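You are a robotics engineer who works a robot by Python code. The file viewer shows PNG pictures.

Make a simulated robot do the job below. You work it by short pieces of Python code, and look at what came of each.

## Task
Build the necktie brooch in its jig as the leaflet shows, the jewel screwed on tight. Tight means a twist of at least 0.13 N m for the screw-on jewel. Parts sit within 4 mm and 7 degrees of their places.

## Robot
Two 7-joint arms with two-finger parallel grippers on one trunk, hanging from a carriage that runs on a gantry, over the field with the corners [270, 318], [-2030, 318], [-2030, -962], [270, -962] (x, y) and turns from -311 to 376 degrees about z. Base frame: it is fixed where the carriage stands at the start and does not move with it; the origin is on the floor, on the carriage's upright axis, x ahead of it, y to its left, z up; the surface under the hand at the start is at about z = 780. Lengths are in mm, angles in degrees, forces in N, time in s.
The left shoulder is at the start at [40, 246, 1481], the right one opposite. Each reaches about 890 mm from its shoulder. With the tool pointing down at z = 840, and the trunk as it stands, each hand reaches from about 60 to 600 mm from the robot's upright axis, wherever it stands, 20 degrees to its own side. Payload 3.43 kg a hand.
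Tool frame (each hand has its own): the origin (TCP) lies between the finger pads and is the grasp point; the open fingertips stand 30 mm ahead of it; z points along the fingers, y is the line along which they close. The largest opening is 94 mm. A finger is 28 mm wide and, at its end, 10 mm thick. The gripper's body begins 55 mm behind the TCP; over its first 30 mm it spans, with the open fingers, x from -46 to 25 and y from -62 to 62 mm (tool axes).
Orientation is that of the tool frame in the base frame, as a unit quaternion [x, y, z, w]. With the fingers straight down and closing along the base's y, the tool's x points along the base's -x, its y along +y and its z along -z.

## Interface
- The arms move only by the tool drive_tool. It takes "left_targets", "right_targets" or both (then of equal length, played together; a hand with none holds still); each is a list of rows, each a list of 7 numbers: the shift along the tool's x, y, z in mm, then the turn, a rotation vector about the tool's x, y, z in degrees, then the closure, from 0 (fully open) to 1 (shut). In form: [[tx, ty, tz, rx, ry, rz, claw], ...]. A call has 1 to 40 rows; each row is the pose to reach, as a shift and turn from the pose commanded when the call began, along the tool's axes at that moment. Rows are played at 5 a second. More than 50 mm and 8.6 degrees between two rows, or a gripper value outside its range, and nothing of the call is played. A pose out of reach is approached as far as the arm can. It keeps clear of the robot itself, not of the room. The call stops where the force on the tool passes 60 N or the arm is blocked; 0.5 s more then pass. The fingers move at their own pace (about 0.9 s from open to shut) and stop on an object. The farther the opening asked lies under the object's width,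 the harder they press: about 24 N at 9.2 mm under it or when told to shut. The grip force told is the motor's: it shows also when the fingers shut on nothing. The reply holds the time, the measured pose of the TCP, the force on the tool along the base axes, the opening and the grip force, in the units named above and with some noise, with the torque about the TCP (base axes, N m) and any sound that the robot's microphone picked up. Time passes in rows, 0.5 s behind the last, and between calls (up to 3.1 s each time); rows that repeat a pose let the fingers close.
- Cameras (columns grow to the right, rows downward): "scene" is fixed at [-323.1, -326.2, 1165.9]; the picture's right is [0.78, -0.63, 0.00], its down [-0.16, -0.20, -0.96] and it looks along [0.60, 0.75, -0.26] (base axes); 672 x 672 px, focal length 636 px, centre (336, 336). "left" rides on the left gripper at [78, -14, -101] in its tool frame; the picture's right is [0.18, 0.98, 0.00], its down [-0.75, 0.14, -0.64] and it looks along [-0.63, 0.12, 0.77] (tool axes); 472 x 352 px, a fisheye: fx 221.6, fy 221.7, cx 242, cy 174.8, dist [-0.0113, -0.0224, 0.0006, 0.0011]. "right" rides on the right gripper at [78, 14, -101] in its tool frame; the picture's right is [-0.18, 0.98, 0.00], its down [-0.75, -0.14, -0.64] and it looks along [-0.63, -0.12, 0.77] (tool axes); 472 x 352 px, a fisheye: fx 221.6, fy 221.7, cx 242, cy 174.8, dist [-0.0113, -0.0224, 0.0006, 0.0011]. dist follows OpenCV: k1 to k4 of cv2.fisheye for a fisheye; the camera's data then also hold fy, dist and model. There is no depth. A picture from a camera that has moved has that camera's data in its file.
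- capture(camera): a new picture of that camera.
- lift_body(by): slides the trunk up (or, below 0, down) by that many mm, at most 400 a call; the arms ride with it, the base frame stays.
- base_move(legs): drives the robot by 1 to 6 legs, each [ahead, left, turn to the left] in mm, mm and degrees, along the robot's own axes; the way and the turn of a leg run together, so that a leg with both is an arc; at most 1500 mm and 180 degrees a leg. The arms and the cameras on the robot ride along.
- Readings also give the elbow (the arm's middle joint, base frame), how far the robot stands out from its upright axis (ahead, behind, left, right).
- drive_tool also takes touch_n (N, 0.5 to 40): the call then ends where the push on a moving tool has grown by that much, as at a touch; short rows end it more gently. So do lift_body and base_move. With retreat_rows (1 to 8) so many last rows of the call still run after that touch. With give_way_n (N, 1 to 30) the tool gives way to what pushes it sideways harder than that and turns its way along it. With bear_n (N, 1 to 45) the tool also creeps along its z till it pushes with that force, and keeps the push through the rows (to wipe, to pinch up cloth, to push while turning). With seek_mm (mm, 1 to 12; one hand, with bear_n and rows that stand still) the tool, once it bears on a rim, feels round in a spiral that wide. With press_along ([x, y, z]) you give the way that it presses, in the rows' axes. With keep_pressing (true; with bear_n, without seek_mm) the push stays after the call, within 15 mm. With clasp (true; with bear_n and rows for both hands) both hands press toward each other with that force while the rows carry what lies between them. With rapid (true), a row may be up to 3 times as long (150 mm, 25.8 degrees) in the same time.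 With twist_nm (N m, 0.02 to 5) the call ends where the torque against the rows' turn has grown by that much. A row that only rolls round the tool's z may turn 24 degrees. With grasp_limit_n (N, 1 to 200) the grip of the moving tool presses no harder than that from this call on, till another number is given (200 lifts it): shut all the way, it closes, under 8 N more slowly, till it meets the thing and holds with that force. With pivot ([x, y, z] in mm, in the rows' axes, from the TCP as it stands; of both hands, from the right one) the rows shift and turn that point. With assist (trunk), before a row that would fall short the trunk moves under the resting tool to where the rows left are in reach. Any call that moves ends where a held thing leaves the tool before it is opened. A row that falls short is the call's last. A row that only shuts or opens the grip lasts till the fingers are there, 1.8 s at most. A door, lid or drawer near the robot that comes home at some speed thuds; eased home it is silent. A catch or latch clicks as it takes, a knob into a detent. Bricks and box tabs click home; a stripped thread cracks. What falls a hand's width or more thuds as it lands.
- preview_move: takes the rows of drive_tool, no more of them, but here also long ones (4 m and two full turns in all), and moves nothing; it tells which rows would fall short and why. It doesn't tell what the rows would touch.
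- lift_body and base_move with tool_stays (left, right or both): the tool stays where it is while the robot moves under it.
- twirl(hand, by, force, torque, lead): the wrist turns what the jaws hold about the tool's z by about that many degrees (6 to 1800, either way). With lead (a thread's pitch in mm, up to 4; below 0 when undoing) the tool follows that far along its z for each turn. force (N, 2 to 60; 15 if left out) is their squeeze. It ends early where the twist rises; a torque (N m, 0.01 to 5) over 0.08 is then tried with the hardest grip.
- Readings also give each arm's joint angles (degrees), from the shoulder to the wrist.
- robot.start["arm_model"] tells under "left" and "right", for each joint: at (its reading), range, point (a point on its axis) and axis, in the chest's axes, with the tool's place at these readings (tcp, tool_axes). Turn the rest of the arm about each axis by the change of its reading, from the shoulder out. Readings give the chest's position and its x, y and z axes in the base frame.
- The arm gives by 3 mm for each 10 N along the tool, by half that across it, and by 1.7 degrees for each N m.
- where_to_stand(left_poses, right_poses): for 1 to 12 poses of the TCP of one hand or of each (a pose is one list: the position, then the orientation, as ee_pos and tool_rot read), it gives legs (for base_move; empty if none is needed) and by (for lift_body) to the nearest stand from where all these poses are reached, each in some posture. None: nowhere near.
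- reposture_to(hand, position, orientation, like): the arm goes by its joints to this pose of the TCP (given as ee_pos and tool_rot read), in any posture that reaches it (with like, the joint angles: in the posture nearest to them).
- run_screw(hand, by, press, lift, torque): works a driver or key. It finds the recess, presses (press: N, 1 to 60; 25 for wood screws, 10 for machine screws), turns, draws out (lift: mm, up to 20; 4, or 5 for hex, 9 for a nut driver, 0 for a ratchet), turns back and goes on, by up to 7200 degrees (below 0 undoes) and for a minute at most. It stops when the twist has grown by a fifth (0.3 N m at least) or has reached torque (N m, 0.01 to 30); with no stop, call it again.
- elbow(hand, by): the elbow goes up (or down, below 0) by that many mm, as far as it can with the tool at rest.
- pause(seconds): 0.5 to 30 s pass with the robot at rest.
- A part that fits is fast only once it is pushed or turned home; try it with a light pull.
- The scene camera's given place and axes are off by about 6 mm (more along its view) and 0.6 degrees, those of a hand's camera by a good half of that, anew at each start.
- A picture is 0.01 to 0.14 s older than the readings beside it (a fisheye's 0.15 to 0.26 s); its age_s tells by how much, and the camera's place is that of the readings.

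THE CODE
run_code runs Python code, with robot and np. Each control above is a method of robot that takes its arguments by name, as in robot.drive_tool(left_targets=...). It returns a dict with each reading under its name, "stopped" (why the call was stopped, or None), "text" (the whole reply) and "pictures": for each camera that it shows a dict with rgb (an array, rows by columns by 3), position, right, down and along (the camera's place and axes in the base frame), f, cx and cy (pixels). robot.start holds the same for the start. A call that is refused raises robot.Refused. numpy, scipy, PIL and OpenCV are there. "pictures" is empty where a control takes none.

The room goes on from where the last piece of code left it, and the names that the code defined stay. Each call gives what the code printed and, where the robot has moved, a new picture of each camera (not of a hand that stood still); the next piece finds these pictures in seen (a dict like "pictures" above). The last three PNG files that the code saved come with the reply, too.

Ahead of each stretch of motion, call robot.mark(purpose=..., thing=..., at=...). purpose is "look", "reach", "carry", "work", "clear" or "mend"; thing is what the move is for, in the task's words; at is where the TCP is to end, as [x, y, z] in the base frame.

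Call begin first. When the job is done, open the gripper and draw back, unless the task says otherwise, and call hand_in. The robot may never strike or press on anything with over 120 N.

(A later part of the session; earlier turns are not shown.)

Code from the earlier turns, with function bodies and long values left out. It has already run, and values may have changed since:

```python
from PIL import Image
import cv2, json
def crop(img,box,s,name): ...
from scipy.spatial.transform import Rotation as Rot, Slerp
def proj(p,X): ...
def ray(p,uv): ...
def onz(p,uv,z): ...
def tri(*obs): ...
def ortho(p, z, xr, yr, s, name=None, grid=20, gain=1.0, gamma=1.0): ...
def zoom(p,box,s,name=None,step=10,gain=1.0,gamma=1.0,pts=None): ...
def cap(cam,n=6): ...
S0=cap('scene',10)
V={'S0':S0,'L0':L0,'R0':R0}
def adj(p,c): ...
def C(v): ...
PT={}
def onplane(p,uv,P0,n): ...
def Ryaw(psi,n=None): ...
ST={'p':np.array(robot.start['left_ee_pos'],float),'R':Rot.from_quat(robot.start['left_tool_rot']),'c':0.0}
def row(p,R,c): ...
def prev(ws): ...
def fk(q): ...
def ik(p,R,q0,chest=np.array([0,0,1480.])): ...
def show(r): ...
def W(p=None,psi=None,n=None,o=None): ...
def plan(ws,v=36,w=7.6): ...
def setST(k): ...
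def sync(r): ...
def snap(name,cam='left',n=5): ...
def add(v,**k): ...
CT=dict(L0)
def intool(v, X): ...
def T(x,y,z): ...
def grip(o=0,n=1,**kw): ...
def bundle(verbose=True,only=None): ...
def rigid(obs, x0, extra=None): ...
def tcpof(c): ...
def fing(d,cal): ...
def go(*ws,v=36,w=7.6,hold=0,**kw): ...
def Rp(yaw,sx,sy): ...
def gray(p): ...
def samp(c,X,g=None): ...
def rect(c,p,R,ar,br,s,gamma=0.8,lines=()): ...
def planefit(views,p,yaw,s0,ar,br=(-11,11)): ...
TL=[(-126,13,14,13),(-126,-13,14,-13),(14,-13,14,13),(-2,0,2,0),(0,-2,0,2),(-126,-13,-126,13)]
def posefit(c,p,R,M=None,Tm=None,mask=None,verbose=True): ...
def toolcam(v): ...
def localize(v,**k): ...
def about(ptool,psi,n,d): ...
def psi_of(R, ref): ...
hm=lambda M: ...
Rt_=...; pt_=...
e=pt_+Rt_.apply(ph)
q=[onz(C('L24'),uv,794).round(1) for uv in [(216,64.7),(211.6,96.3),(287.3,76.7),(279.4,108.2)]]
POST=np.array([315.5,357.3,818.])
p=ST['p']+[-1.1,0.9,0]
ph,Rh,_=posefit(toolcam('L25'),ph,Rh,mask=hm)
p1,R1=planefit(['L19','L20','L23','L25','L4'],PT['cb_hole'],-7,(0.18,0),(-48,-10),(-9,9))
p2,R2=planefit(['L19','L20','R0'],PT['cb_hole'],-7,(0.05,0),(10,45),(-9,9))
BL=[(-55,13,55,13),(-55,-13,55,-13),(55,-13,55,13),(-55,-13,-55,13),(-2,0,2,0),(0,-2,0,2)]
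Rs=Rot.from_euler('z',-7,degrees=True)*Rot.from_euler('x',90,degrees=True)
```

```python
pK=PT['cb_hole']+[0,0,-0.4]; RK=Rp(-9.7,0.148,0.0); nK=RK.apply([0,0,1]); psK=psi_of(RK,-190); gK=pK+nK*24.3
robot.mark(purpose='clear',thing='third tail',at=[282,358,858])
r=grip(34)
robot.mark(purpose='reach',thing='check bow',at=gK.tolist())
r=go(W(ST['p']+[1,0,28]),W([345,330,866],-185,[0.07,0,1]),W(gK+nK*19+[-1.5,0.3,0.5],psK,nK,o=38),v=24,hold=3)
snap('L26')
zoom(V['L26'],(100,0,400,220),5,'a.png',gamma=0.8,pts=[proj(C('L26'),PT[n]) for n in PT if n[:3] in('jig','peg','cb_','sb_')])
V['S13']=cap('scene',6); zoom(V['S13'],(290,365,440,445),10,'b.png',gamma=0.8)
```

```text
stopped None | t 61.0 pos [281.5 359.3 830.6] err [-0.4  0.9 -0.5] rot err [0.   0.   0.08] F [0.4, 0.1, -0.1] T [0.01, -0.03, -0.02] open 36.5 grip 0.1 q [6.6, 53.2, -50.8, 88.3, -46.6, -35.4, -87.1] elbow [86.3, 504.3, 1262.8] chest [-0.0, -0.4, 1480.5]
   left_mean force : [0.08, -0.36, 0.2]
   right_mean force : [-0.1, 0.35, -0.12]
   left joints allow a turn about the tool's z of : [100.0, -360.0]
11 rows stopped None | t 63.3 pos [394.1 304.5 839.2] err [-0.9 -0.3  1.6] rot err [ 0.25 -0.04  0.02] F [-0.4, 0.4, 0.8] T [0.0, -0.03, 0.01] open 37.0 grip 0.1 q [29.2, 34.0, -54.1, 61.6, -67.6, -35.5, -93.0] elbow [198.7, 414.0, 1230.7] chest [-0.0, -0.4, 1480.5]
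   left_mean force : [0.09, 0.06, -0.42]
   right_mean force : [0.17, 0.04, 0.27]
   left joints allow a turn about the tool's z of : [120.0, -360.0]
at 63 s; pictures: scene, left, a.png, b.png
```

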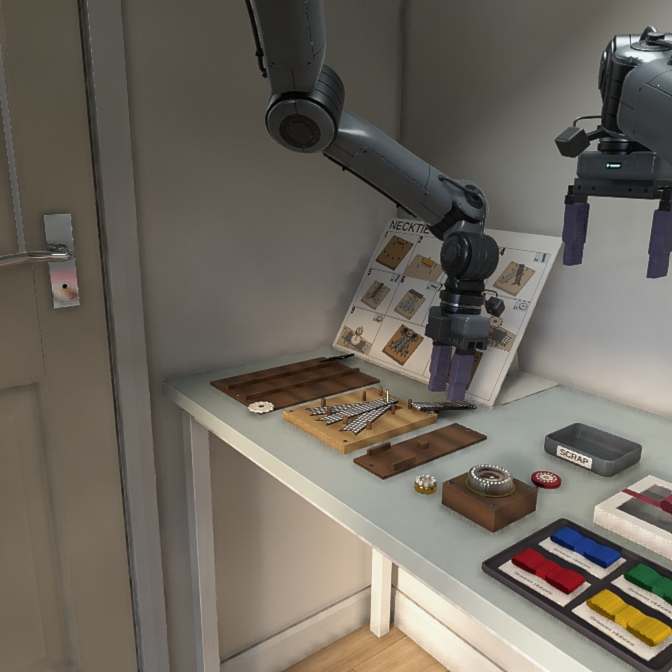

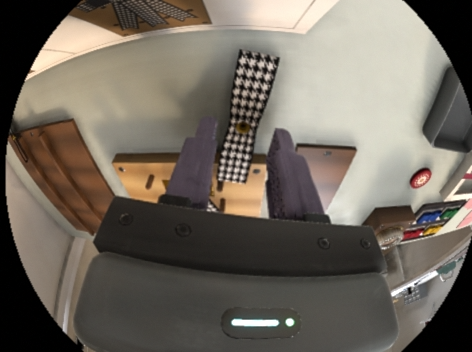

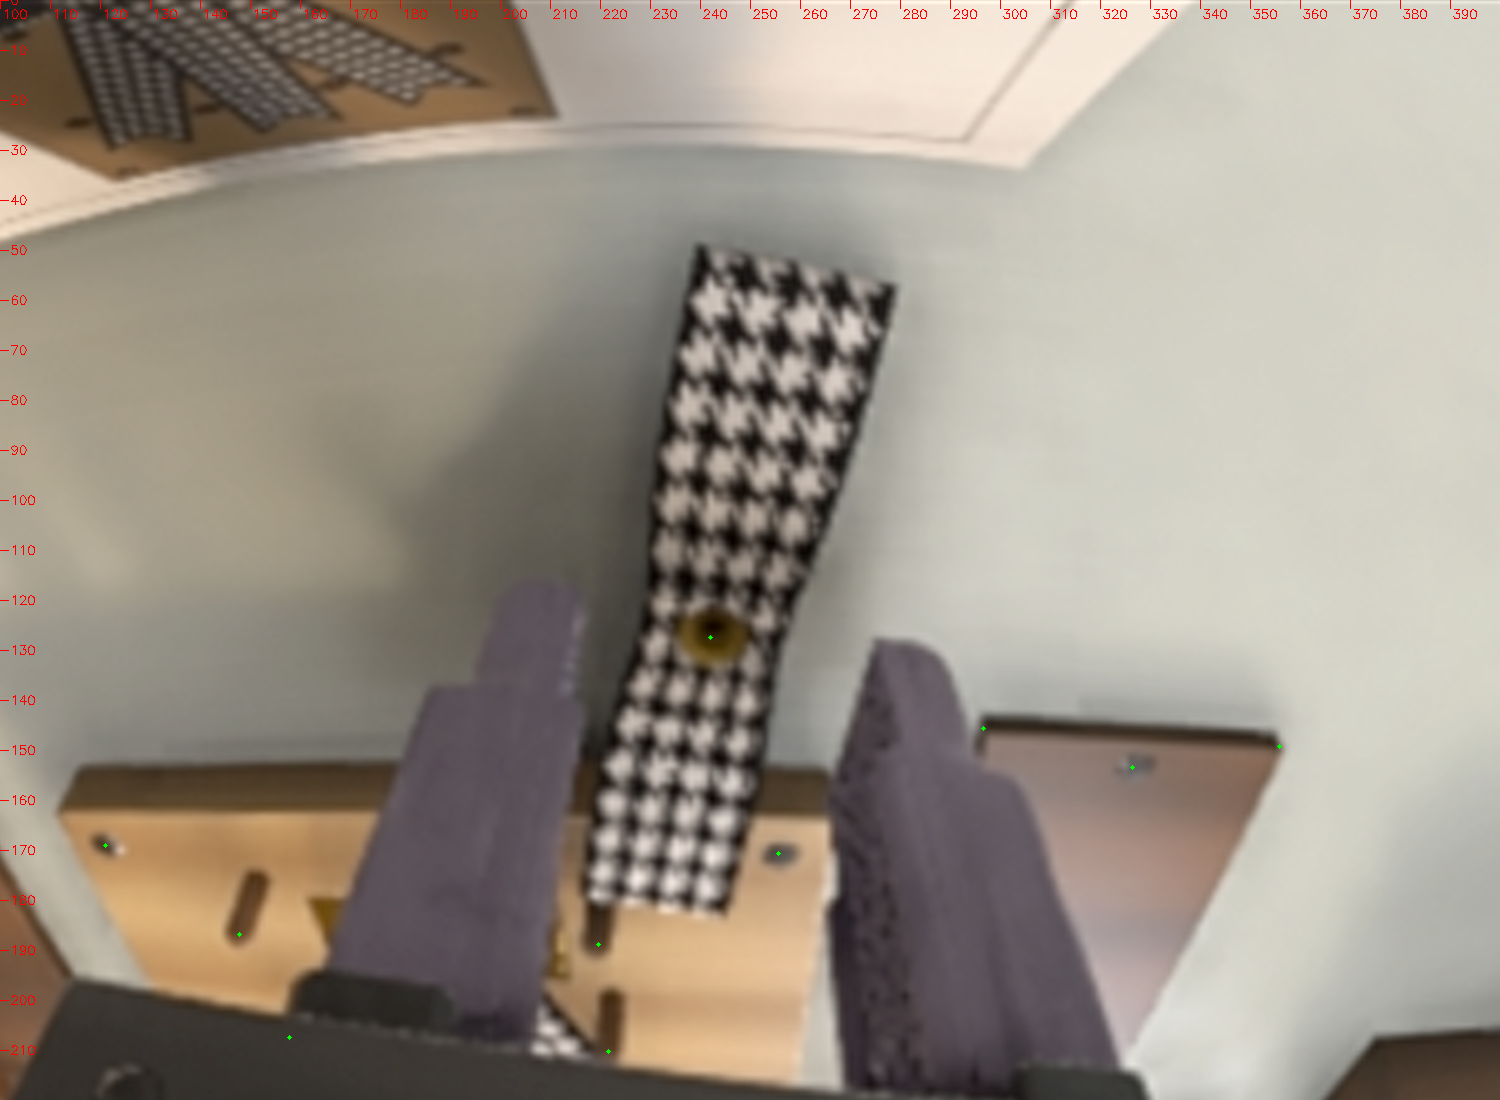

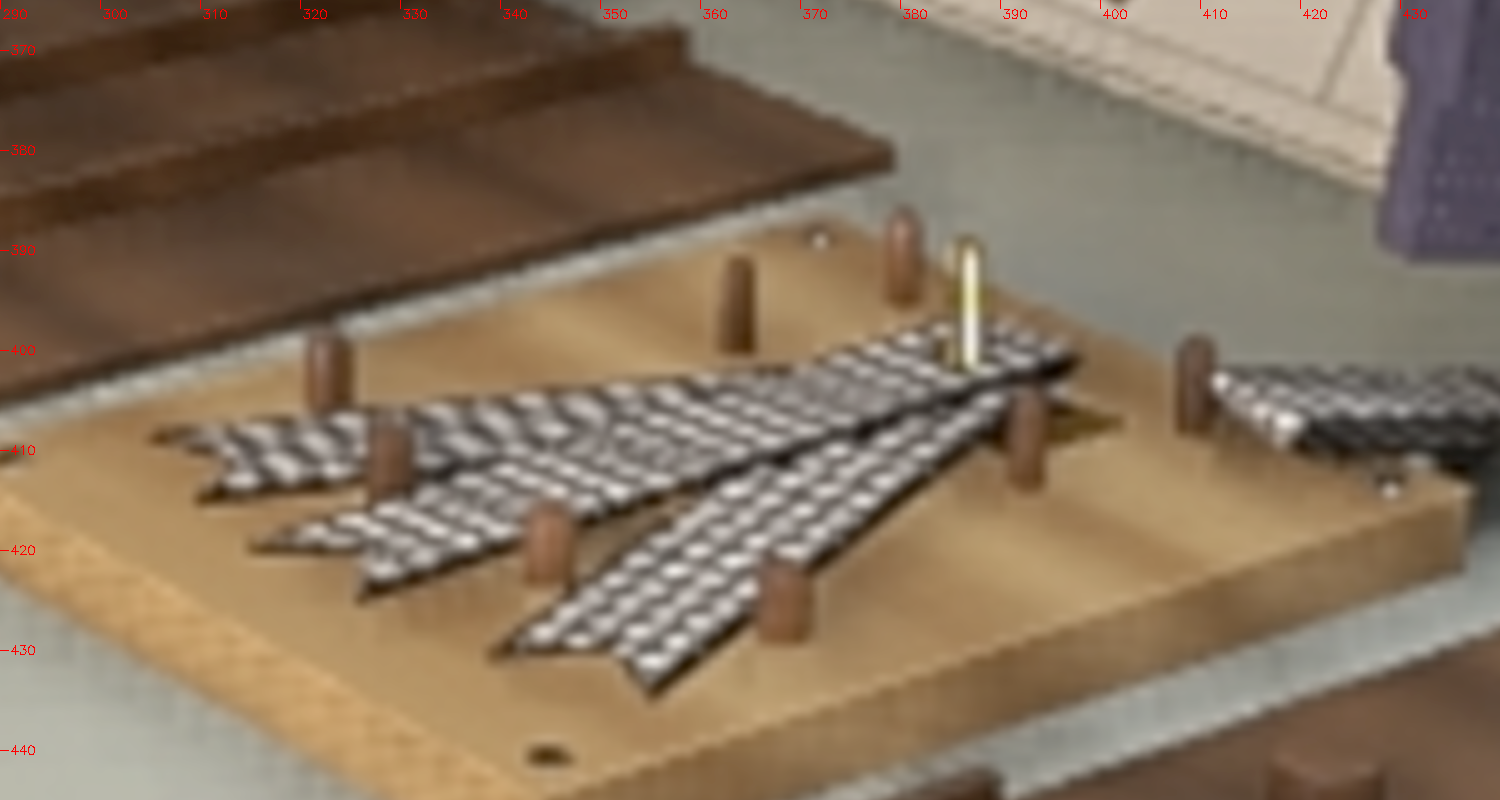

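```python
localize('L26',jig_scr_fl=(121.5,169),jig_scr_fr=(255.8,170.6),cb_hole=(242.3,127.2),sb_scr_f=(326.8,153.2),pegH_top=(147.6,186.4),pegG_top=(219.5,188.8))
e=intool('L26',PT['cb_hole']); print('eyelet in tool',e)
cn=[onz(C(CT),uv,e[2]+1.5) for uv in [(239.2,48.5),(279.5,57),(216.5,180.5),(245.3,183.5)]]; print(np.round(cn,1))
ax=(cn[0]+cn[1]-cn[2]-cn[3]); dy=np.degrees(np.arctan2(ax[1],ax[0])); print('yaw',dy)
RH0=Rot.from_euler('x',180,degrees=True)
Rh=Rot.from_euler('z',dy,degrees=True)*RH0
a_,b_=np.meshgrid(np.arange(-50,50,0.6),np.arange(-9.6,9.7,0.6)); BM=np.stack([a_,b_,-1.7+0.04*np.abs(a_)],-1).reshape(-1,3); BM=BM[np.hypot(BM[:,0],BM[:,1])>6.2]
BT,_=samp(toolcam('L26'),e+Rh.apply(BM))
Image.fromarray(rect(toolcam('L26'),e,Rh,(-65,65),(-20,20),10,lines=BL,gamma=0.7)).save('c.png')
r=go(W(T(e[0]-0.3,e[1],e[2]-24.5),ST['psi']-dy),v=6,touch_n=3)
if not r['stopped']:
    r=grip(0,grasp_limit_n=12)
snap('L27')
bm=lambda M:(M[:,0]>16)|((M[:,0]<-18)&(M[:,1]<5))
ph,Rh,_=posefit(toolcam('L27'),np.array([0,0.1,24.3]),RH0,BM,BT,mask=bm); print(ph,Rh.apply([1,0,0]),Rh.apply([0,0,1]))
Image.fromarray(rect(toolcam('L27'),ph,Rh,(-65,65),(-20,20),10,lines=BL,gamma=0.7)).save('a.png')
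```

```text
L26 vc [-0.02  0.09  0.11  0.   -0.04 -0.04] res [ 0.  -0.1 -0.4 -0.1 -0.1  0.1 -0.2 -0.   0.4  0.2  0.2 -0.1] tcp [395.3 304.2 838.4] -reading [ 1.2 -0.3 -0.8] -cmd [ 0.2 -0.6  0.7] rot-cmd [0.39 0.1  0.17]
eyelet in tool [ 1.45612151 -0.29256871 43.94870735]
[[ 57.8 -12.5  45.4]
 [ 57.5  13.9  45.4]
 [-55.3 -13.   45.4]
 [-54.1  12.8  45.4]]
yaw 0.40901086688989574
5 rows stopped None | t 64.8 pos [394.3 303.6 817.1] err [ 0.9 -1.3 -1.1] rot err [ 0.4   0.07 -0.05] F [0.5, -0.2, 0.4] T [-0.01, 0.01, -0.01] open 37.0 grip 0.1 q [29.5, 32.0, -55.8, 56.5, -63.7, -34.3, -97.2] elbow [200.8, 403.8, 1225.5] chest [-0.0, -0.5, 1480.5]
   left joints allow a turn about the tool's z of : [120.0, -360.0]
stopped None | t 66.4 pos [394.4 304.  817.2] err [ 1.  -0.9 -1. ] rot err [ 0.4   0.07 -0.05] F [-0.3, 1.1, 0.5] T [0.03, 0.0, 0.02] open 22.9 grip 10.9 q [29.5, 32.0, -55.8, 56.5, -63.7, -34.3, -97.2] elbow [200.8, 403.8, 1225.5] chest [-0.0, -0.4, 1480.5]
   left_mean force : [-0.23, 0.04, 0.1]
   right_mean force : [0.07, 0.04, 0.05]
   left joints allow a turn about the tool's z of : [120.0, -360.0]
posefit d [-1.8   0.08  0.56  1.07  0.45  0.24] ncc 0.941
[-1.80219233e+00  1.67052716e-02  2.37366883e+01] [ 0.99996093 -0.00419872  0.00777849] [ 0.00785521  0.01857692 -0.99979658]
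at 66 s; pictures: scene, left, c.png, a.png
```

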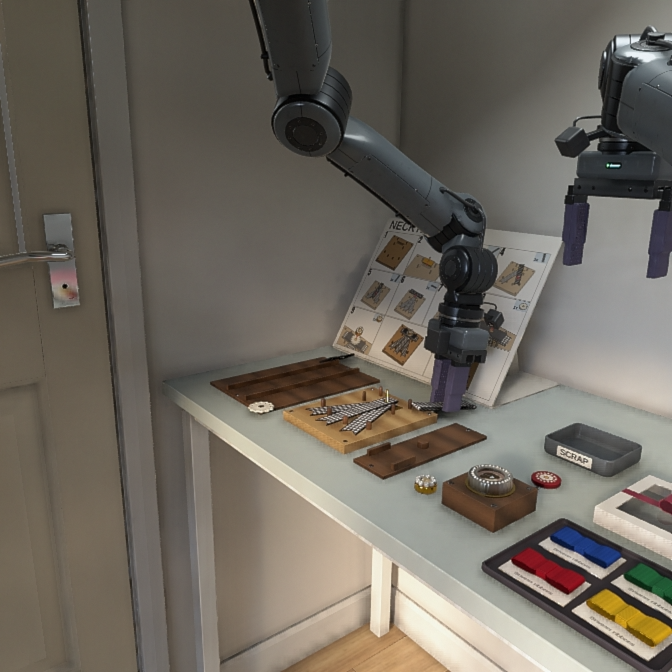

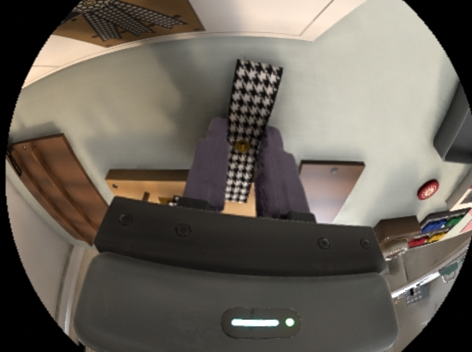

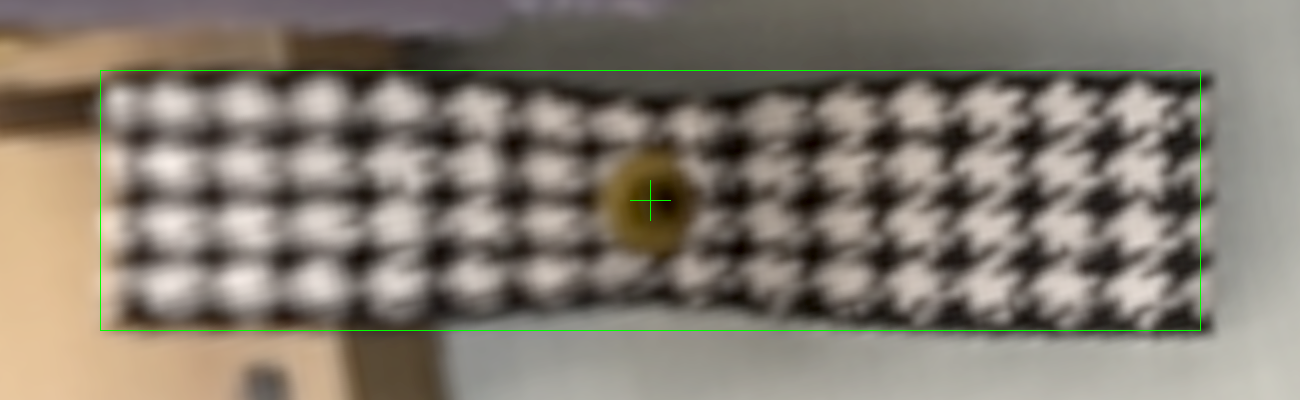

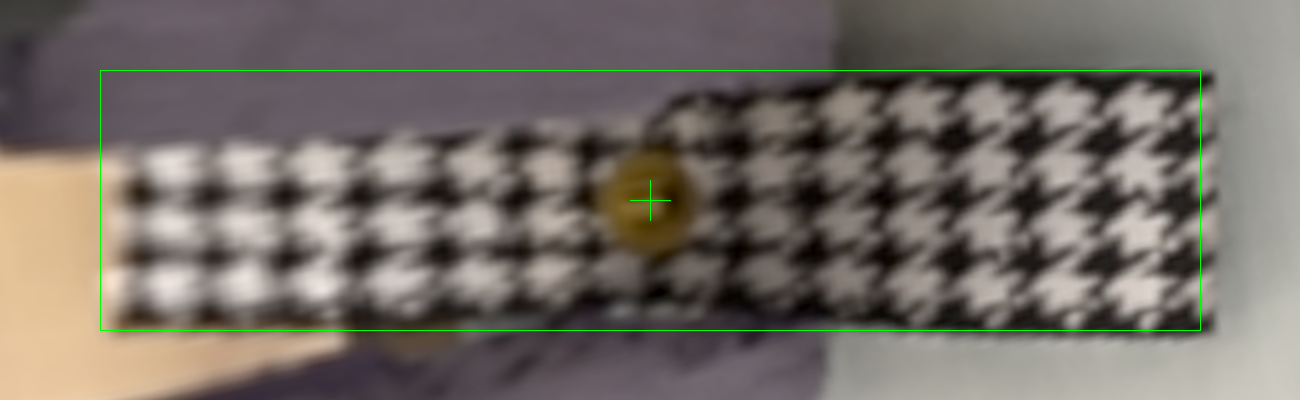

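```python
psi=-90.3; g=np.array([315.5,357.3,0])-Ryaw(psi).apply(ph)+[-1.3,0.3,0]; g[2]=853
robot.mark(purpose='carry',thing='check bow',at=[g[0],g[1],832.])
r=go(W(ST['p']+[3,-1,26]),W([365,325,862],-150,[0.03,0,1]),W(g+[0,0,6],psi,[0,0,1]),W(g+[0,0,3]),W(g),v=24,hold=1)
snap('L28'); zoom(V['L28'],(130,0,400,220),5.5,'a.png',gamma=0.8,pts=[proj(C('L28'),PT[n]) for n in PT if n[:3] in('jig','peg','pos')])
ph,Rh,_=posefit(toolcam('L28'),ph,Rh,BM,BT,mask=bm); print(ph,Rh.apply([1,0,0]),Rh.apply([0,0,1]))
Image.fromarray(rect(toolcam('L28'),ph,Rh,(-65,65),(-20,20),10,lines=BL,gamma=0.7)).save('c.png')
```

```text
18 rows stopped None | t 70.3 pos [314.2 360.3 852.1] err [ 0.   0.9 -0.9] rot err [ 0.    0.   -0.02] F [-0.7, 0.3, -0.4] T [0.02, -0.01, -0.01] open 22.9 grip 10.8 q [-2.7, 42.5, -23.9, 86.8, -59.3, -46.0, -7.2] elbow [55.2, 465.6, 1220.8] chest [0.3, 0.6, 1481.4]
   left joints allow a turn about the tool's z of : [190.0, -320.0]
posefit d [ 0.11  0.01  0.16  0.16 -0.06 -0.03] ncc 0.92
[-1.69288847e+00  7.02825758e-03  2.35754966e+01] [ 0.99997045 -0.00359037  0.00679762] [ 0.00687276  0.02134828 -0.99974848]
at 70 s; pictures: scene, left, a.png, c.png
```

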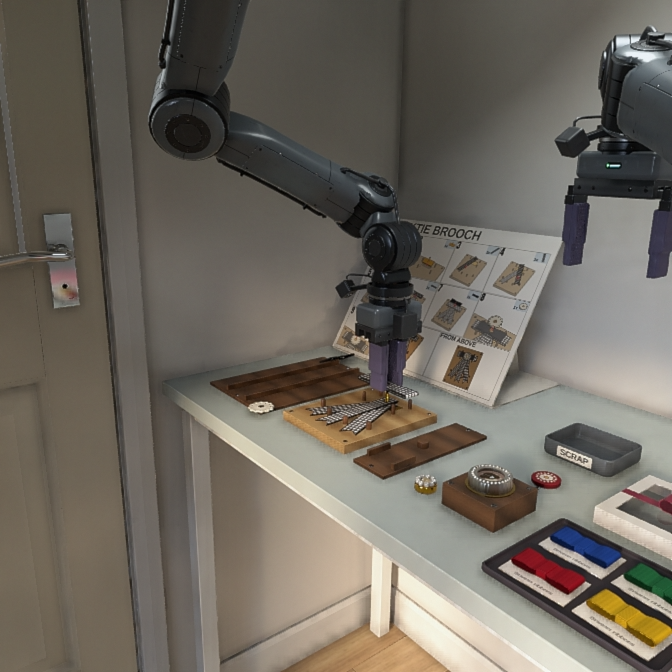

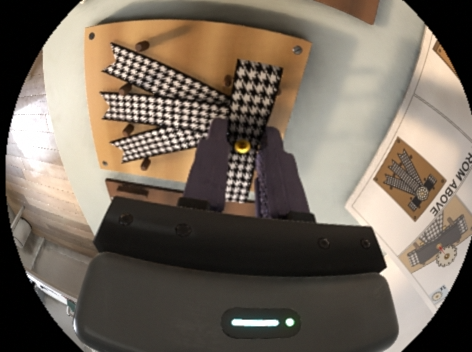

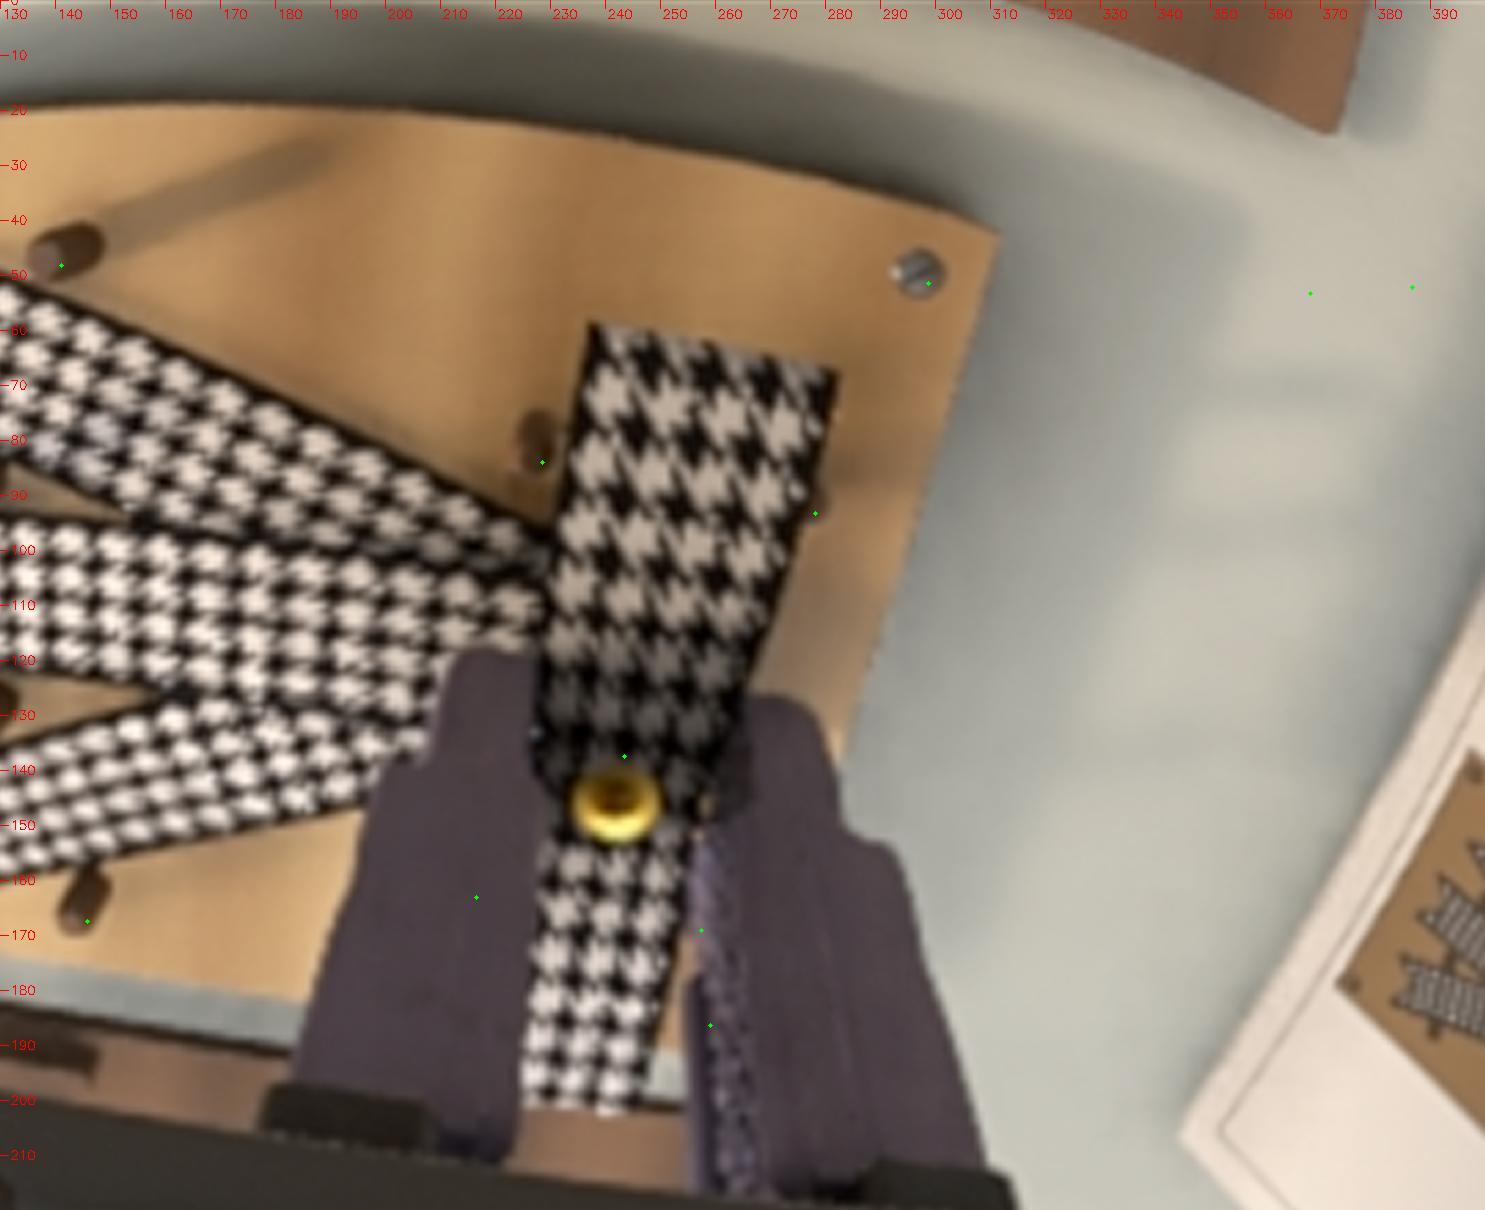

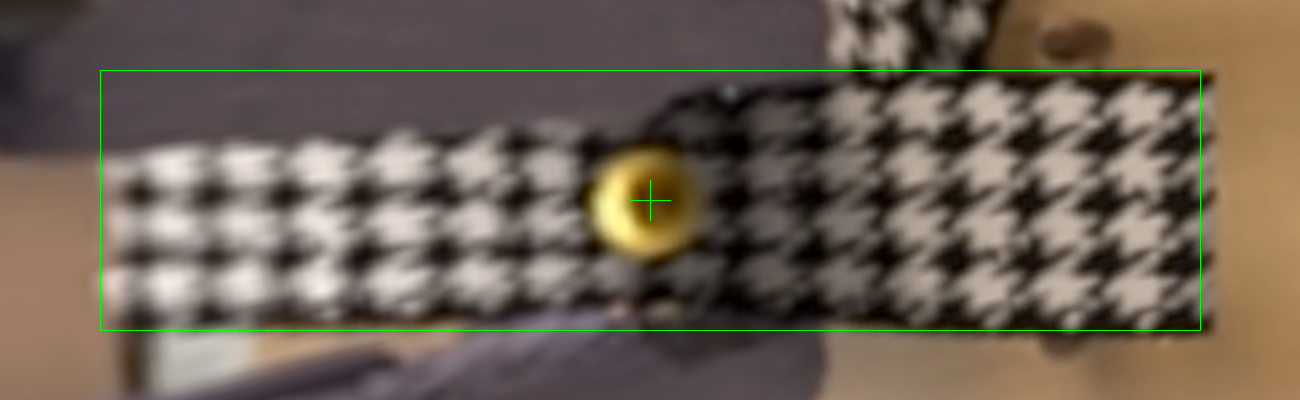

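```python
def patches(v,names,name,h=10,s=14,gamma=0.7):
    ims=[]
    for n in names:
        uv=proj(C(v),PT[n]) if isinstance(n,str) else np.array(n); u,w=int(round(uv[0])),int(round(uv[1]))
        im=zoom(V[v],(u-h,w-h,u+h,w+h),s,step=5,gamma=gamma,pts=[uv]); cv2.putText(im,str(n)+' (%d,%d)'%(u-h,w-h),(30,2*h*s-8),0,0.5,(255,255,255),1); ims.append(im)
    while len(ims)%4: ims.append(np.zeros_like(ims[0]))
    Image.fromarray(np.vstack([np.hstack(ims[i:i+4]) for i in range(0,len(ims),4)])).save(name)
PT['jig_scr_nl']=np.array([180,423.5,794.])
localize('L28',jig_scr_fl=(297,49.5),bb_fr=(373.1,24.7),pegF_top=(227.4,82.6))
patches('L28',['jig_scr_fl','jig_scr_nl','jig_scr_nr','pegF_top','pegA_top','pegB_top','pegC_top','pegD_top'],'a.png')
patches('L20',['jig_scr_nl','pegD_top','pegC_top','sb_scr_f'],'b.png')
```

```text
L28 vc [ 0.77  0.69  0.38 -0.13  0.01  0.07] res [ 0.5  0.3 -0.3 -0.1 -0.2 -0.1] tcp [314.5 359.  854.4] -reading [ 0.3 -1.3  2.3] -cmd [ 0.3 -0.4  1.4] rot-cmd [0.07 0.12 0.14]
at 70 s; pictures: a.png, b.png
```

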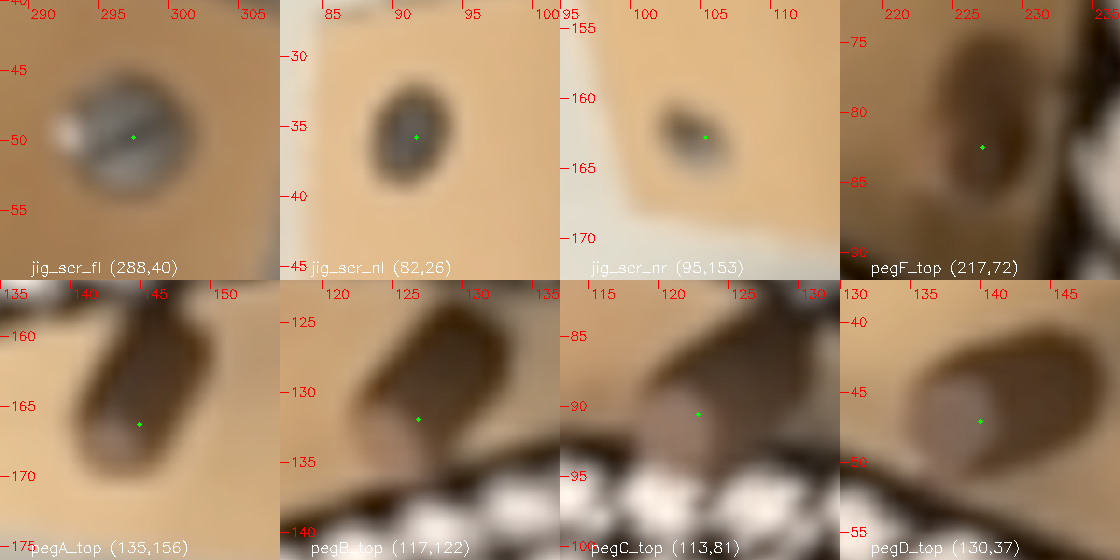

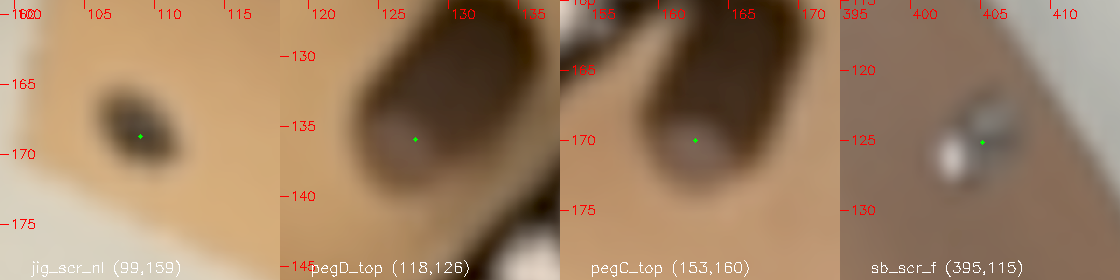

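```python
add('L28',jig_scr_fl=(296.9,49.7),jig_scr_nl=(91.4,35.6),jig_scr_nr=(104.5,163),pA=(143.1,167.7),pB=(124.9,133.4),pC=(121.3,91.9),pD=(138.1,47.3),pegF_top=(227.2,83.3))
add('L20',jig_scr_nl=(108.9,168.3),pD=(126.5,136.3),pC=(162.5,170.7)); add('S9',jig_scr_nl=(290.8,410.6)); add('L23',jig_scr_nl=(164.3,200))
add('L12',pB=(179.7,11.3)); add('L13',pB=(171,13),pD=(307,10.2))
add('L14',pB=(184.9,14),pA=(143.6,48),pD=(297.1,12.9),jig_scr_fl=(319.8,140.7),pegF_top=(282.5,103.7),pegE_top=(192.5,122),bb_fr=(353.8,176.6))
add('L25',post=(253.8,104))
import time; t=time.time(); bundle(only=['L28']); print(time.time()-t)
pt_,Rt_=localize('L28')
print('pegs centre',np.mean([PT['peg%s_top'%k] for k in 'EFGH'],0),'post',PT['post'],onz(C('L20'),(259.7,78.4),818.5))
q=[onz(C('L24'),uv,794).round(1) for uv in [(216,64.7),(211.6,96.3),(287.3,76.7),(279.4,108.2)]]; print('plate',np.mean(q,0))
ph,Rh,_=posefit(toolcam('L28'),ph,Rh,BM,BT,mask=bm)
print('eyelet top',pt_+Rt_.apply(ph+Rh.apply([-0.2,-0.3,0])),'bottom',pt_+Rt_.apply(ph+Rh.apply([-0.2,-0.3,-6])),'axis',(Rt_*Rh).apply([1,0,0]))
```

```text
scene [ 2.18 -0.21 -2.77 -0.47 -0.65 -0.73] +- [2.17 1.84 2.44 0.1  0.12 0.1 ]
left [ 0.22  0.8   0.58 -0.21 -0.18 -0.04] +- [0.3  0.38 0.4  0.09 0.1  0.09]
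L28 [ 0.89  0.21  0.86 -0.11  0.08  0.03]
jig_scr_nr [179.8 292.2 794. ] [0.5 0.6 0.7] {}
jig_scr_fl [342.5 423.4 794.3] [0.3 0.3 0.6] {'L25': [-0.3, 0.6]}
bb_fr [400.4 467.7 785.7] [0.4 0.5 0.6] {}
pegF_top [298.1 391.7 807.9] [0.3 0.3 0.6] {'L28': [-0.7, -0.4]}
jig_scr_nl [180.3 423.8 794.2] [0.6 0.5 0.7] {}
pA [232.  303.9 805.5] [0.5 0.9 1.5] {}
pB [218.1 339.3 805.9] [0.5 0.5 1.2] {}
pC [217.9 377.  805.6] [0.9 0.5 1.2] {}
pD [232.2 412.3 805.3] [0.4 0.4 0.8] {}
4.932555198669434
L28 vc [ 0.84  0.19  0.87 -0.12  0.09  0.04] res [ 0.1  0.1  0.3  0.4 -0.1  0.1 -0.6 -0.4 -0.3  0.   0.1  0.1  0.2  0.2
  0.1 -0.1  0.2 -0.2] tcp [314.7 359.1 853.7] -reading [ 0.5 -1.2  1.6] -cmd [ 0.5 -0.3  0.7] rot-cmd [0.09 0.08 0.21]
pegs centre [315.59803997 357.53621675 807.83519592] post [315.27598931 357.34948694 816.44693913] [315.07139681 357.48053434 818.5       ]
plate [315.2   357.375 794.   ]
posefit d [ 0.   -0.05  0.02  0.02  0.03 -0.01] ncc 0.92
eyelet top [315.00929072 357.25370874 830.13540776] bottom [314.87035495 357.21899057 824.13711705] axis [-0.00189799  0.9999817  -0.00574394]
at 70 s; pictures: none, as the robot has not moved
```

```python
POST=np.array([315.25,357.4,818.5])
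p=ST['p']+[0.35,0.15,0]
r=go(W(p+[0,0,-2]),W(p+[0,0,-21.7]),v=2.3,touch_n=2.5)
snap('L29'); zoom(V['L29'],(80,0,350,220),5.5,'a.png',gamma=0.7)
ph,Rh,_=posefit(toolcam('L29'),ph,Rh,BM,BT,mask=bm); print(ph,Rh.apply([1,0,0]),Rh.apply([0,0,1]))
V['S14']=cap('scene',6); zoom(V['S14'],(290,345,440,445),10,'b.png',gamma=0.7)
```

```text
11 rows stopped None | t 72.8 pos [315.  361.6 830.6] err [ 0.5  2.  -0.7] rot err [ 0.    0.   -0.02] F [0.6, 0.1, 0.2] T [0.01, -0.02, -0.02] open 22.9 grip 10.8 q [-1.8, 41.3, -26.1, 82.3, -54.4, -44.7, -11.7] elbow [61.1, 460.0, 1217.7] chest [0.3, 0.6, 1481.4]
   left joints allow a turn about the tool's z of : [190.0, -290.0]
posefit d [-0.04 -0.01 -0.09 -0.    0.05 -0.03] ncc 0.925
[-1.7323568   0.05928077 23.64923439] [ 0.99996198 -0.00286583  0.00823566] [ 0.00829573  0.02162004 -0.99973184]
at 73 s; pictures: scene, left, a.png, b.png
```

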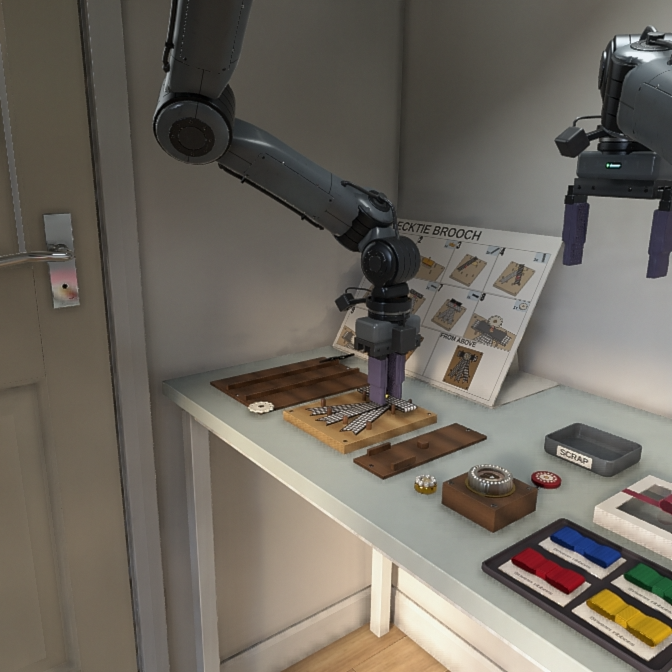

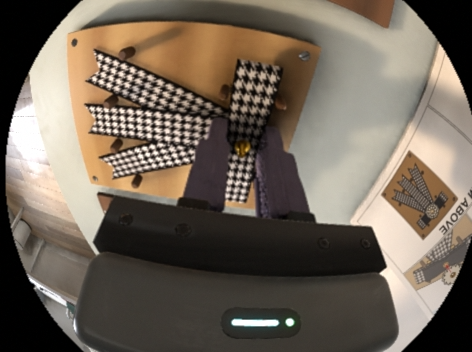

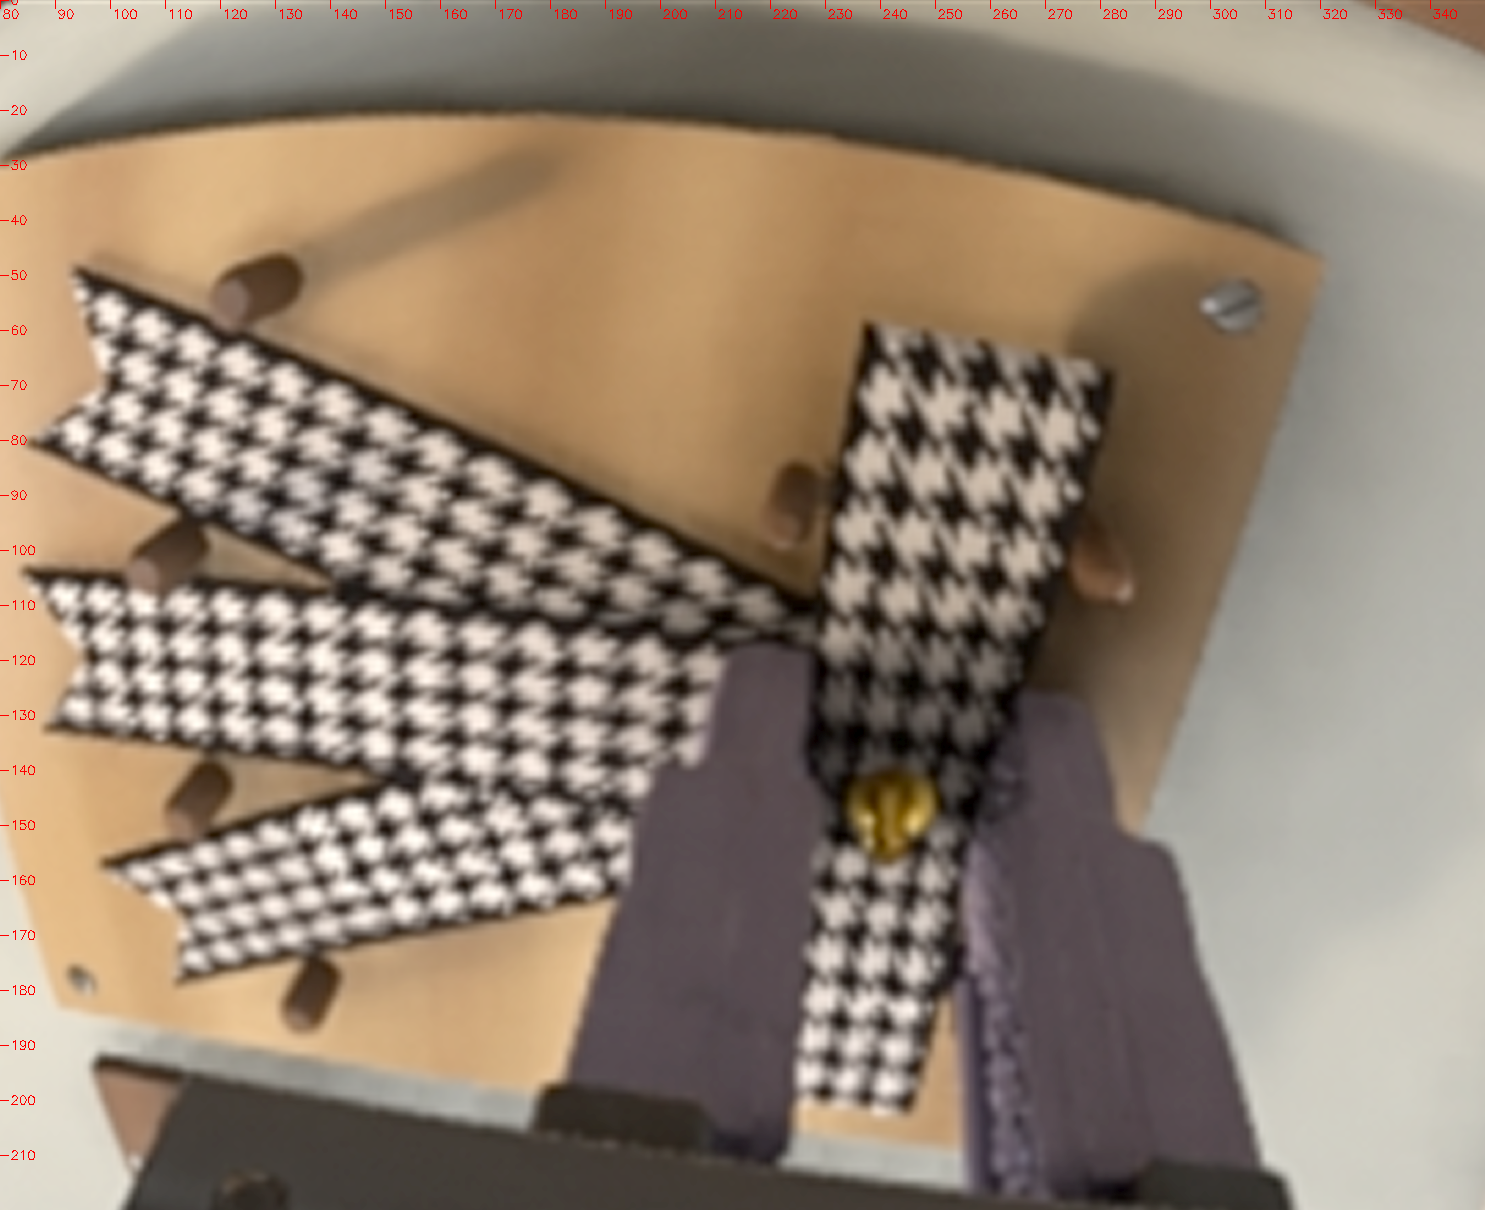

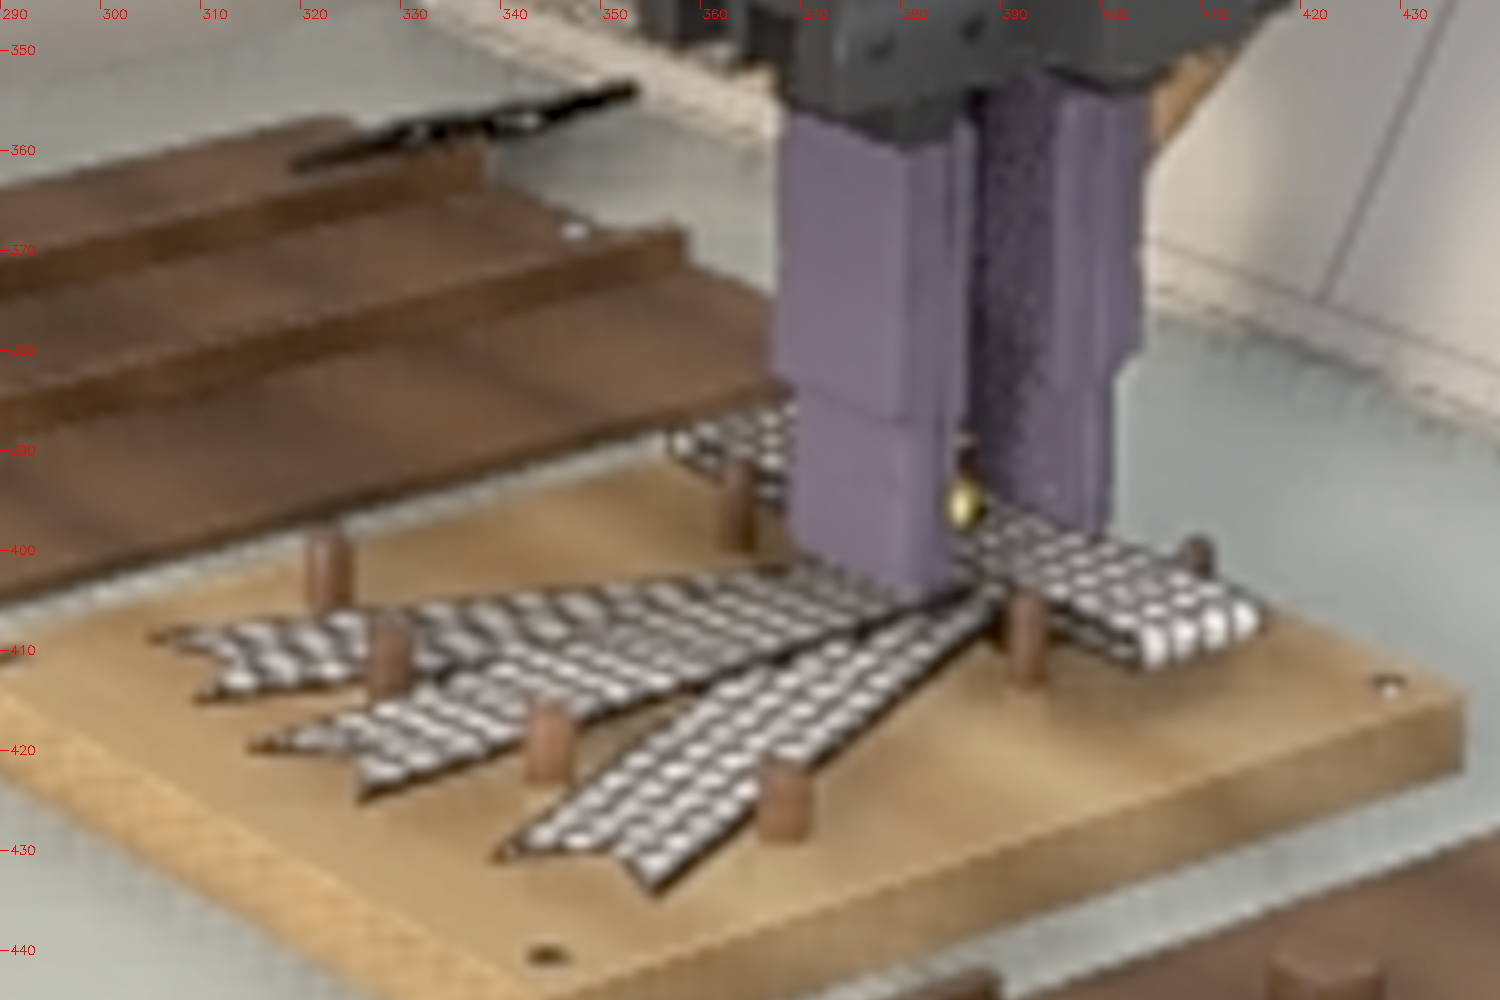

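```python
localize('L29',jig_scr_fl=(304.3,55.5),jig_scr_nr=(94.7,178.2),pD=(121.6,55),pC=(106,104.3),pB=(112.8,150),pA=(134.3,184.5),post=(241,153.2))
hl,hw=41,12
pQ,yQ,RQ=rigid([(C('L1'),(hl,-hw,-1),(376.3,147),1),(C('L1'),(hl,hw,-1),(383.3,133),1),(C('L1'),(-hl,-hw,-3),(353.5,116.3),1),(C('L1'),(-hl,hw,-3),(362.2,99.7),1),(C('L1'),(0,0,0),(371.2,125.3),2),
 (C('L0'),(hl,-hw,-1),(247,211.3),1),(C('L0'),(hl,hw,-1),(257,206.5),1),(C('L0'),(-hl,-hw,-3),(244.3,189.8),1),(C('L0'),(-hl,hw,-3),(255.3,185),1),
 (C('S0'),(hl,-hw,-2),(353.8,354),2),(C('S0'),(-hl,hw,-2),(319.3,361.3),2),(C('L6'),(hl,-hw,-2),(425.5,199),2),(C('L6'),(-hl,hw,-2),(453.6,157.5),2)],[403,596,793,17,0.05,0.35])
def outline(p,R,hl,hw,zs):
    t=np.linspace(-1,1,9); P=[(hl*a,hw*b,z) for z in zs for a in t for b in (-1,1)]+[(0,0,0)]; return p+R.apply(P)
ims=[]
for v in ['L1','L0','L6','L12','L13','S0','L4','L15']:
    uv=proj(C(v),pQ); u,w=int(uv[0]),int(uv[1]); ims.append(zoom(V[v],(u-32,w-32,u+32,w+32),6,gamma=0.6,pts=proj(C(v),outline(pQ,RQ,hl,hw,[-2]))))
Image.fromarray(np.vstack([np.hstack(ims[:4]),np.hstack(ims[4:])])).save('a.png')
print('rail2',[onz(C('L10'),uv,795.3).round(1) for uv in [(318.5,140),(325.8,140)]],tri((C('S0'),(338,360)),(C('L6'),(436,180))))
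print((pQ+RQ.apply([[a,b,-5] for a in (-14,14) for b in (-27,-12,12,27)])).round(1))
print((pQ+RQ.apply([[a,b,-4.5] for a in (-41,41) for b in (-12,12)])).round(1))
```

```text
L29 vc [-0.15  0.31  0.31 -0.21  0.    0.2 ] res [ 0.2 -0.3 -0.6 -0.2  0.2  0.9 -0.   0.5 -0.  -0.5  0.1  0.3  0.2 -0.7] tcp [315.4 359.7 831.1] -reading [ 0.4 -1.9  0.5] -cmd [ 0.8  0.2 -0.2] rot-cmd [-0.03 -0.07  0.01]
pos [402.2 595.3 795.2] yaw 16.8 n [0.005 0.473 0.881] sd [0.27 0.24 0.24 0.26 0.   0.02] res [ 0.3 -0.4 -0.5  1.   0.5 -1.6 -0.8  0.9 -0.1  0.4  0.4  0.  -0.7  0.5
  0.4 -0.5 -0.4 -0.3  0.2  0.1 -0.   0.7  0.9 -0.6  0.2  0.9]
rail2 [array([292. , 578.3, 795.3]), array([293.7, 584.8, 795.3])] (array([400.6, 587.8, 791.8]), [[0.4, -0.4], [0.2, -0.9]])
[[396.6 566.6 805. ]
 [392.3 579.3 798.2]
 [385.3 599.5 787.4]
 [380.9 612.2 780.6]
 [423.4 573.8 801. ]
 [419.1 586.4 794.2]
 [412.1 606.6 783.4]
 [407.7 619.3 776.6]]
[[366.5 572.7 802.5]
 [359.5 592.9 791.7]
 [444.9 593.5 790.9]
 [437.9 613.7 780. ]]
at 73 s; pictures: a.png
```

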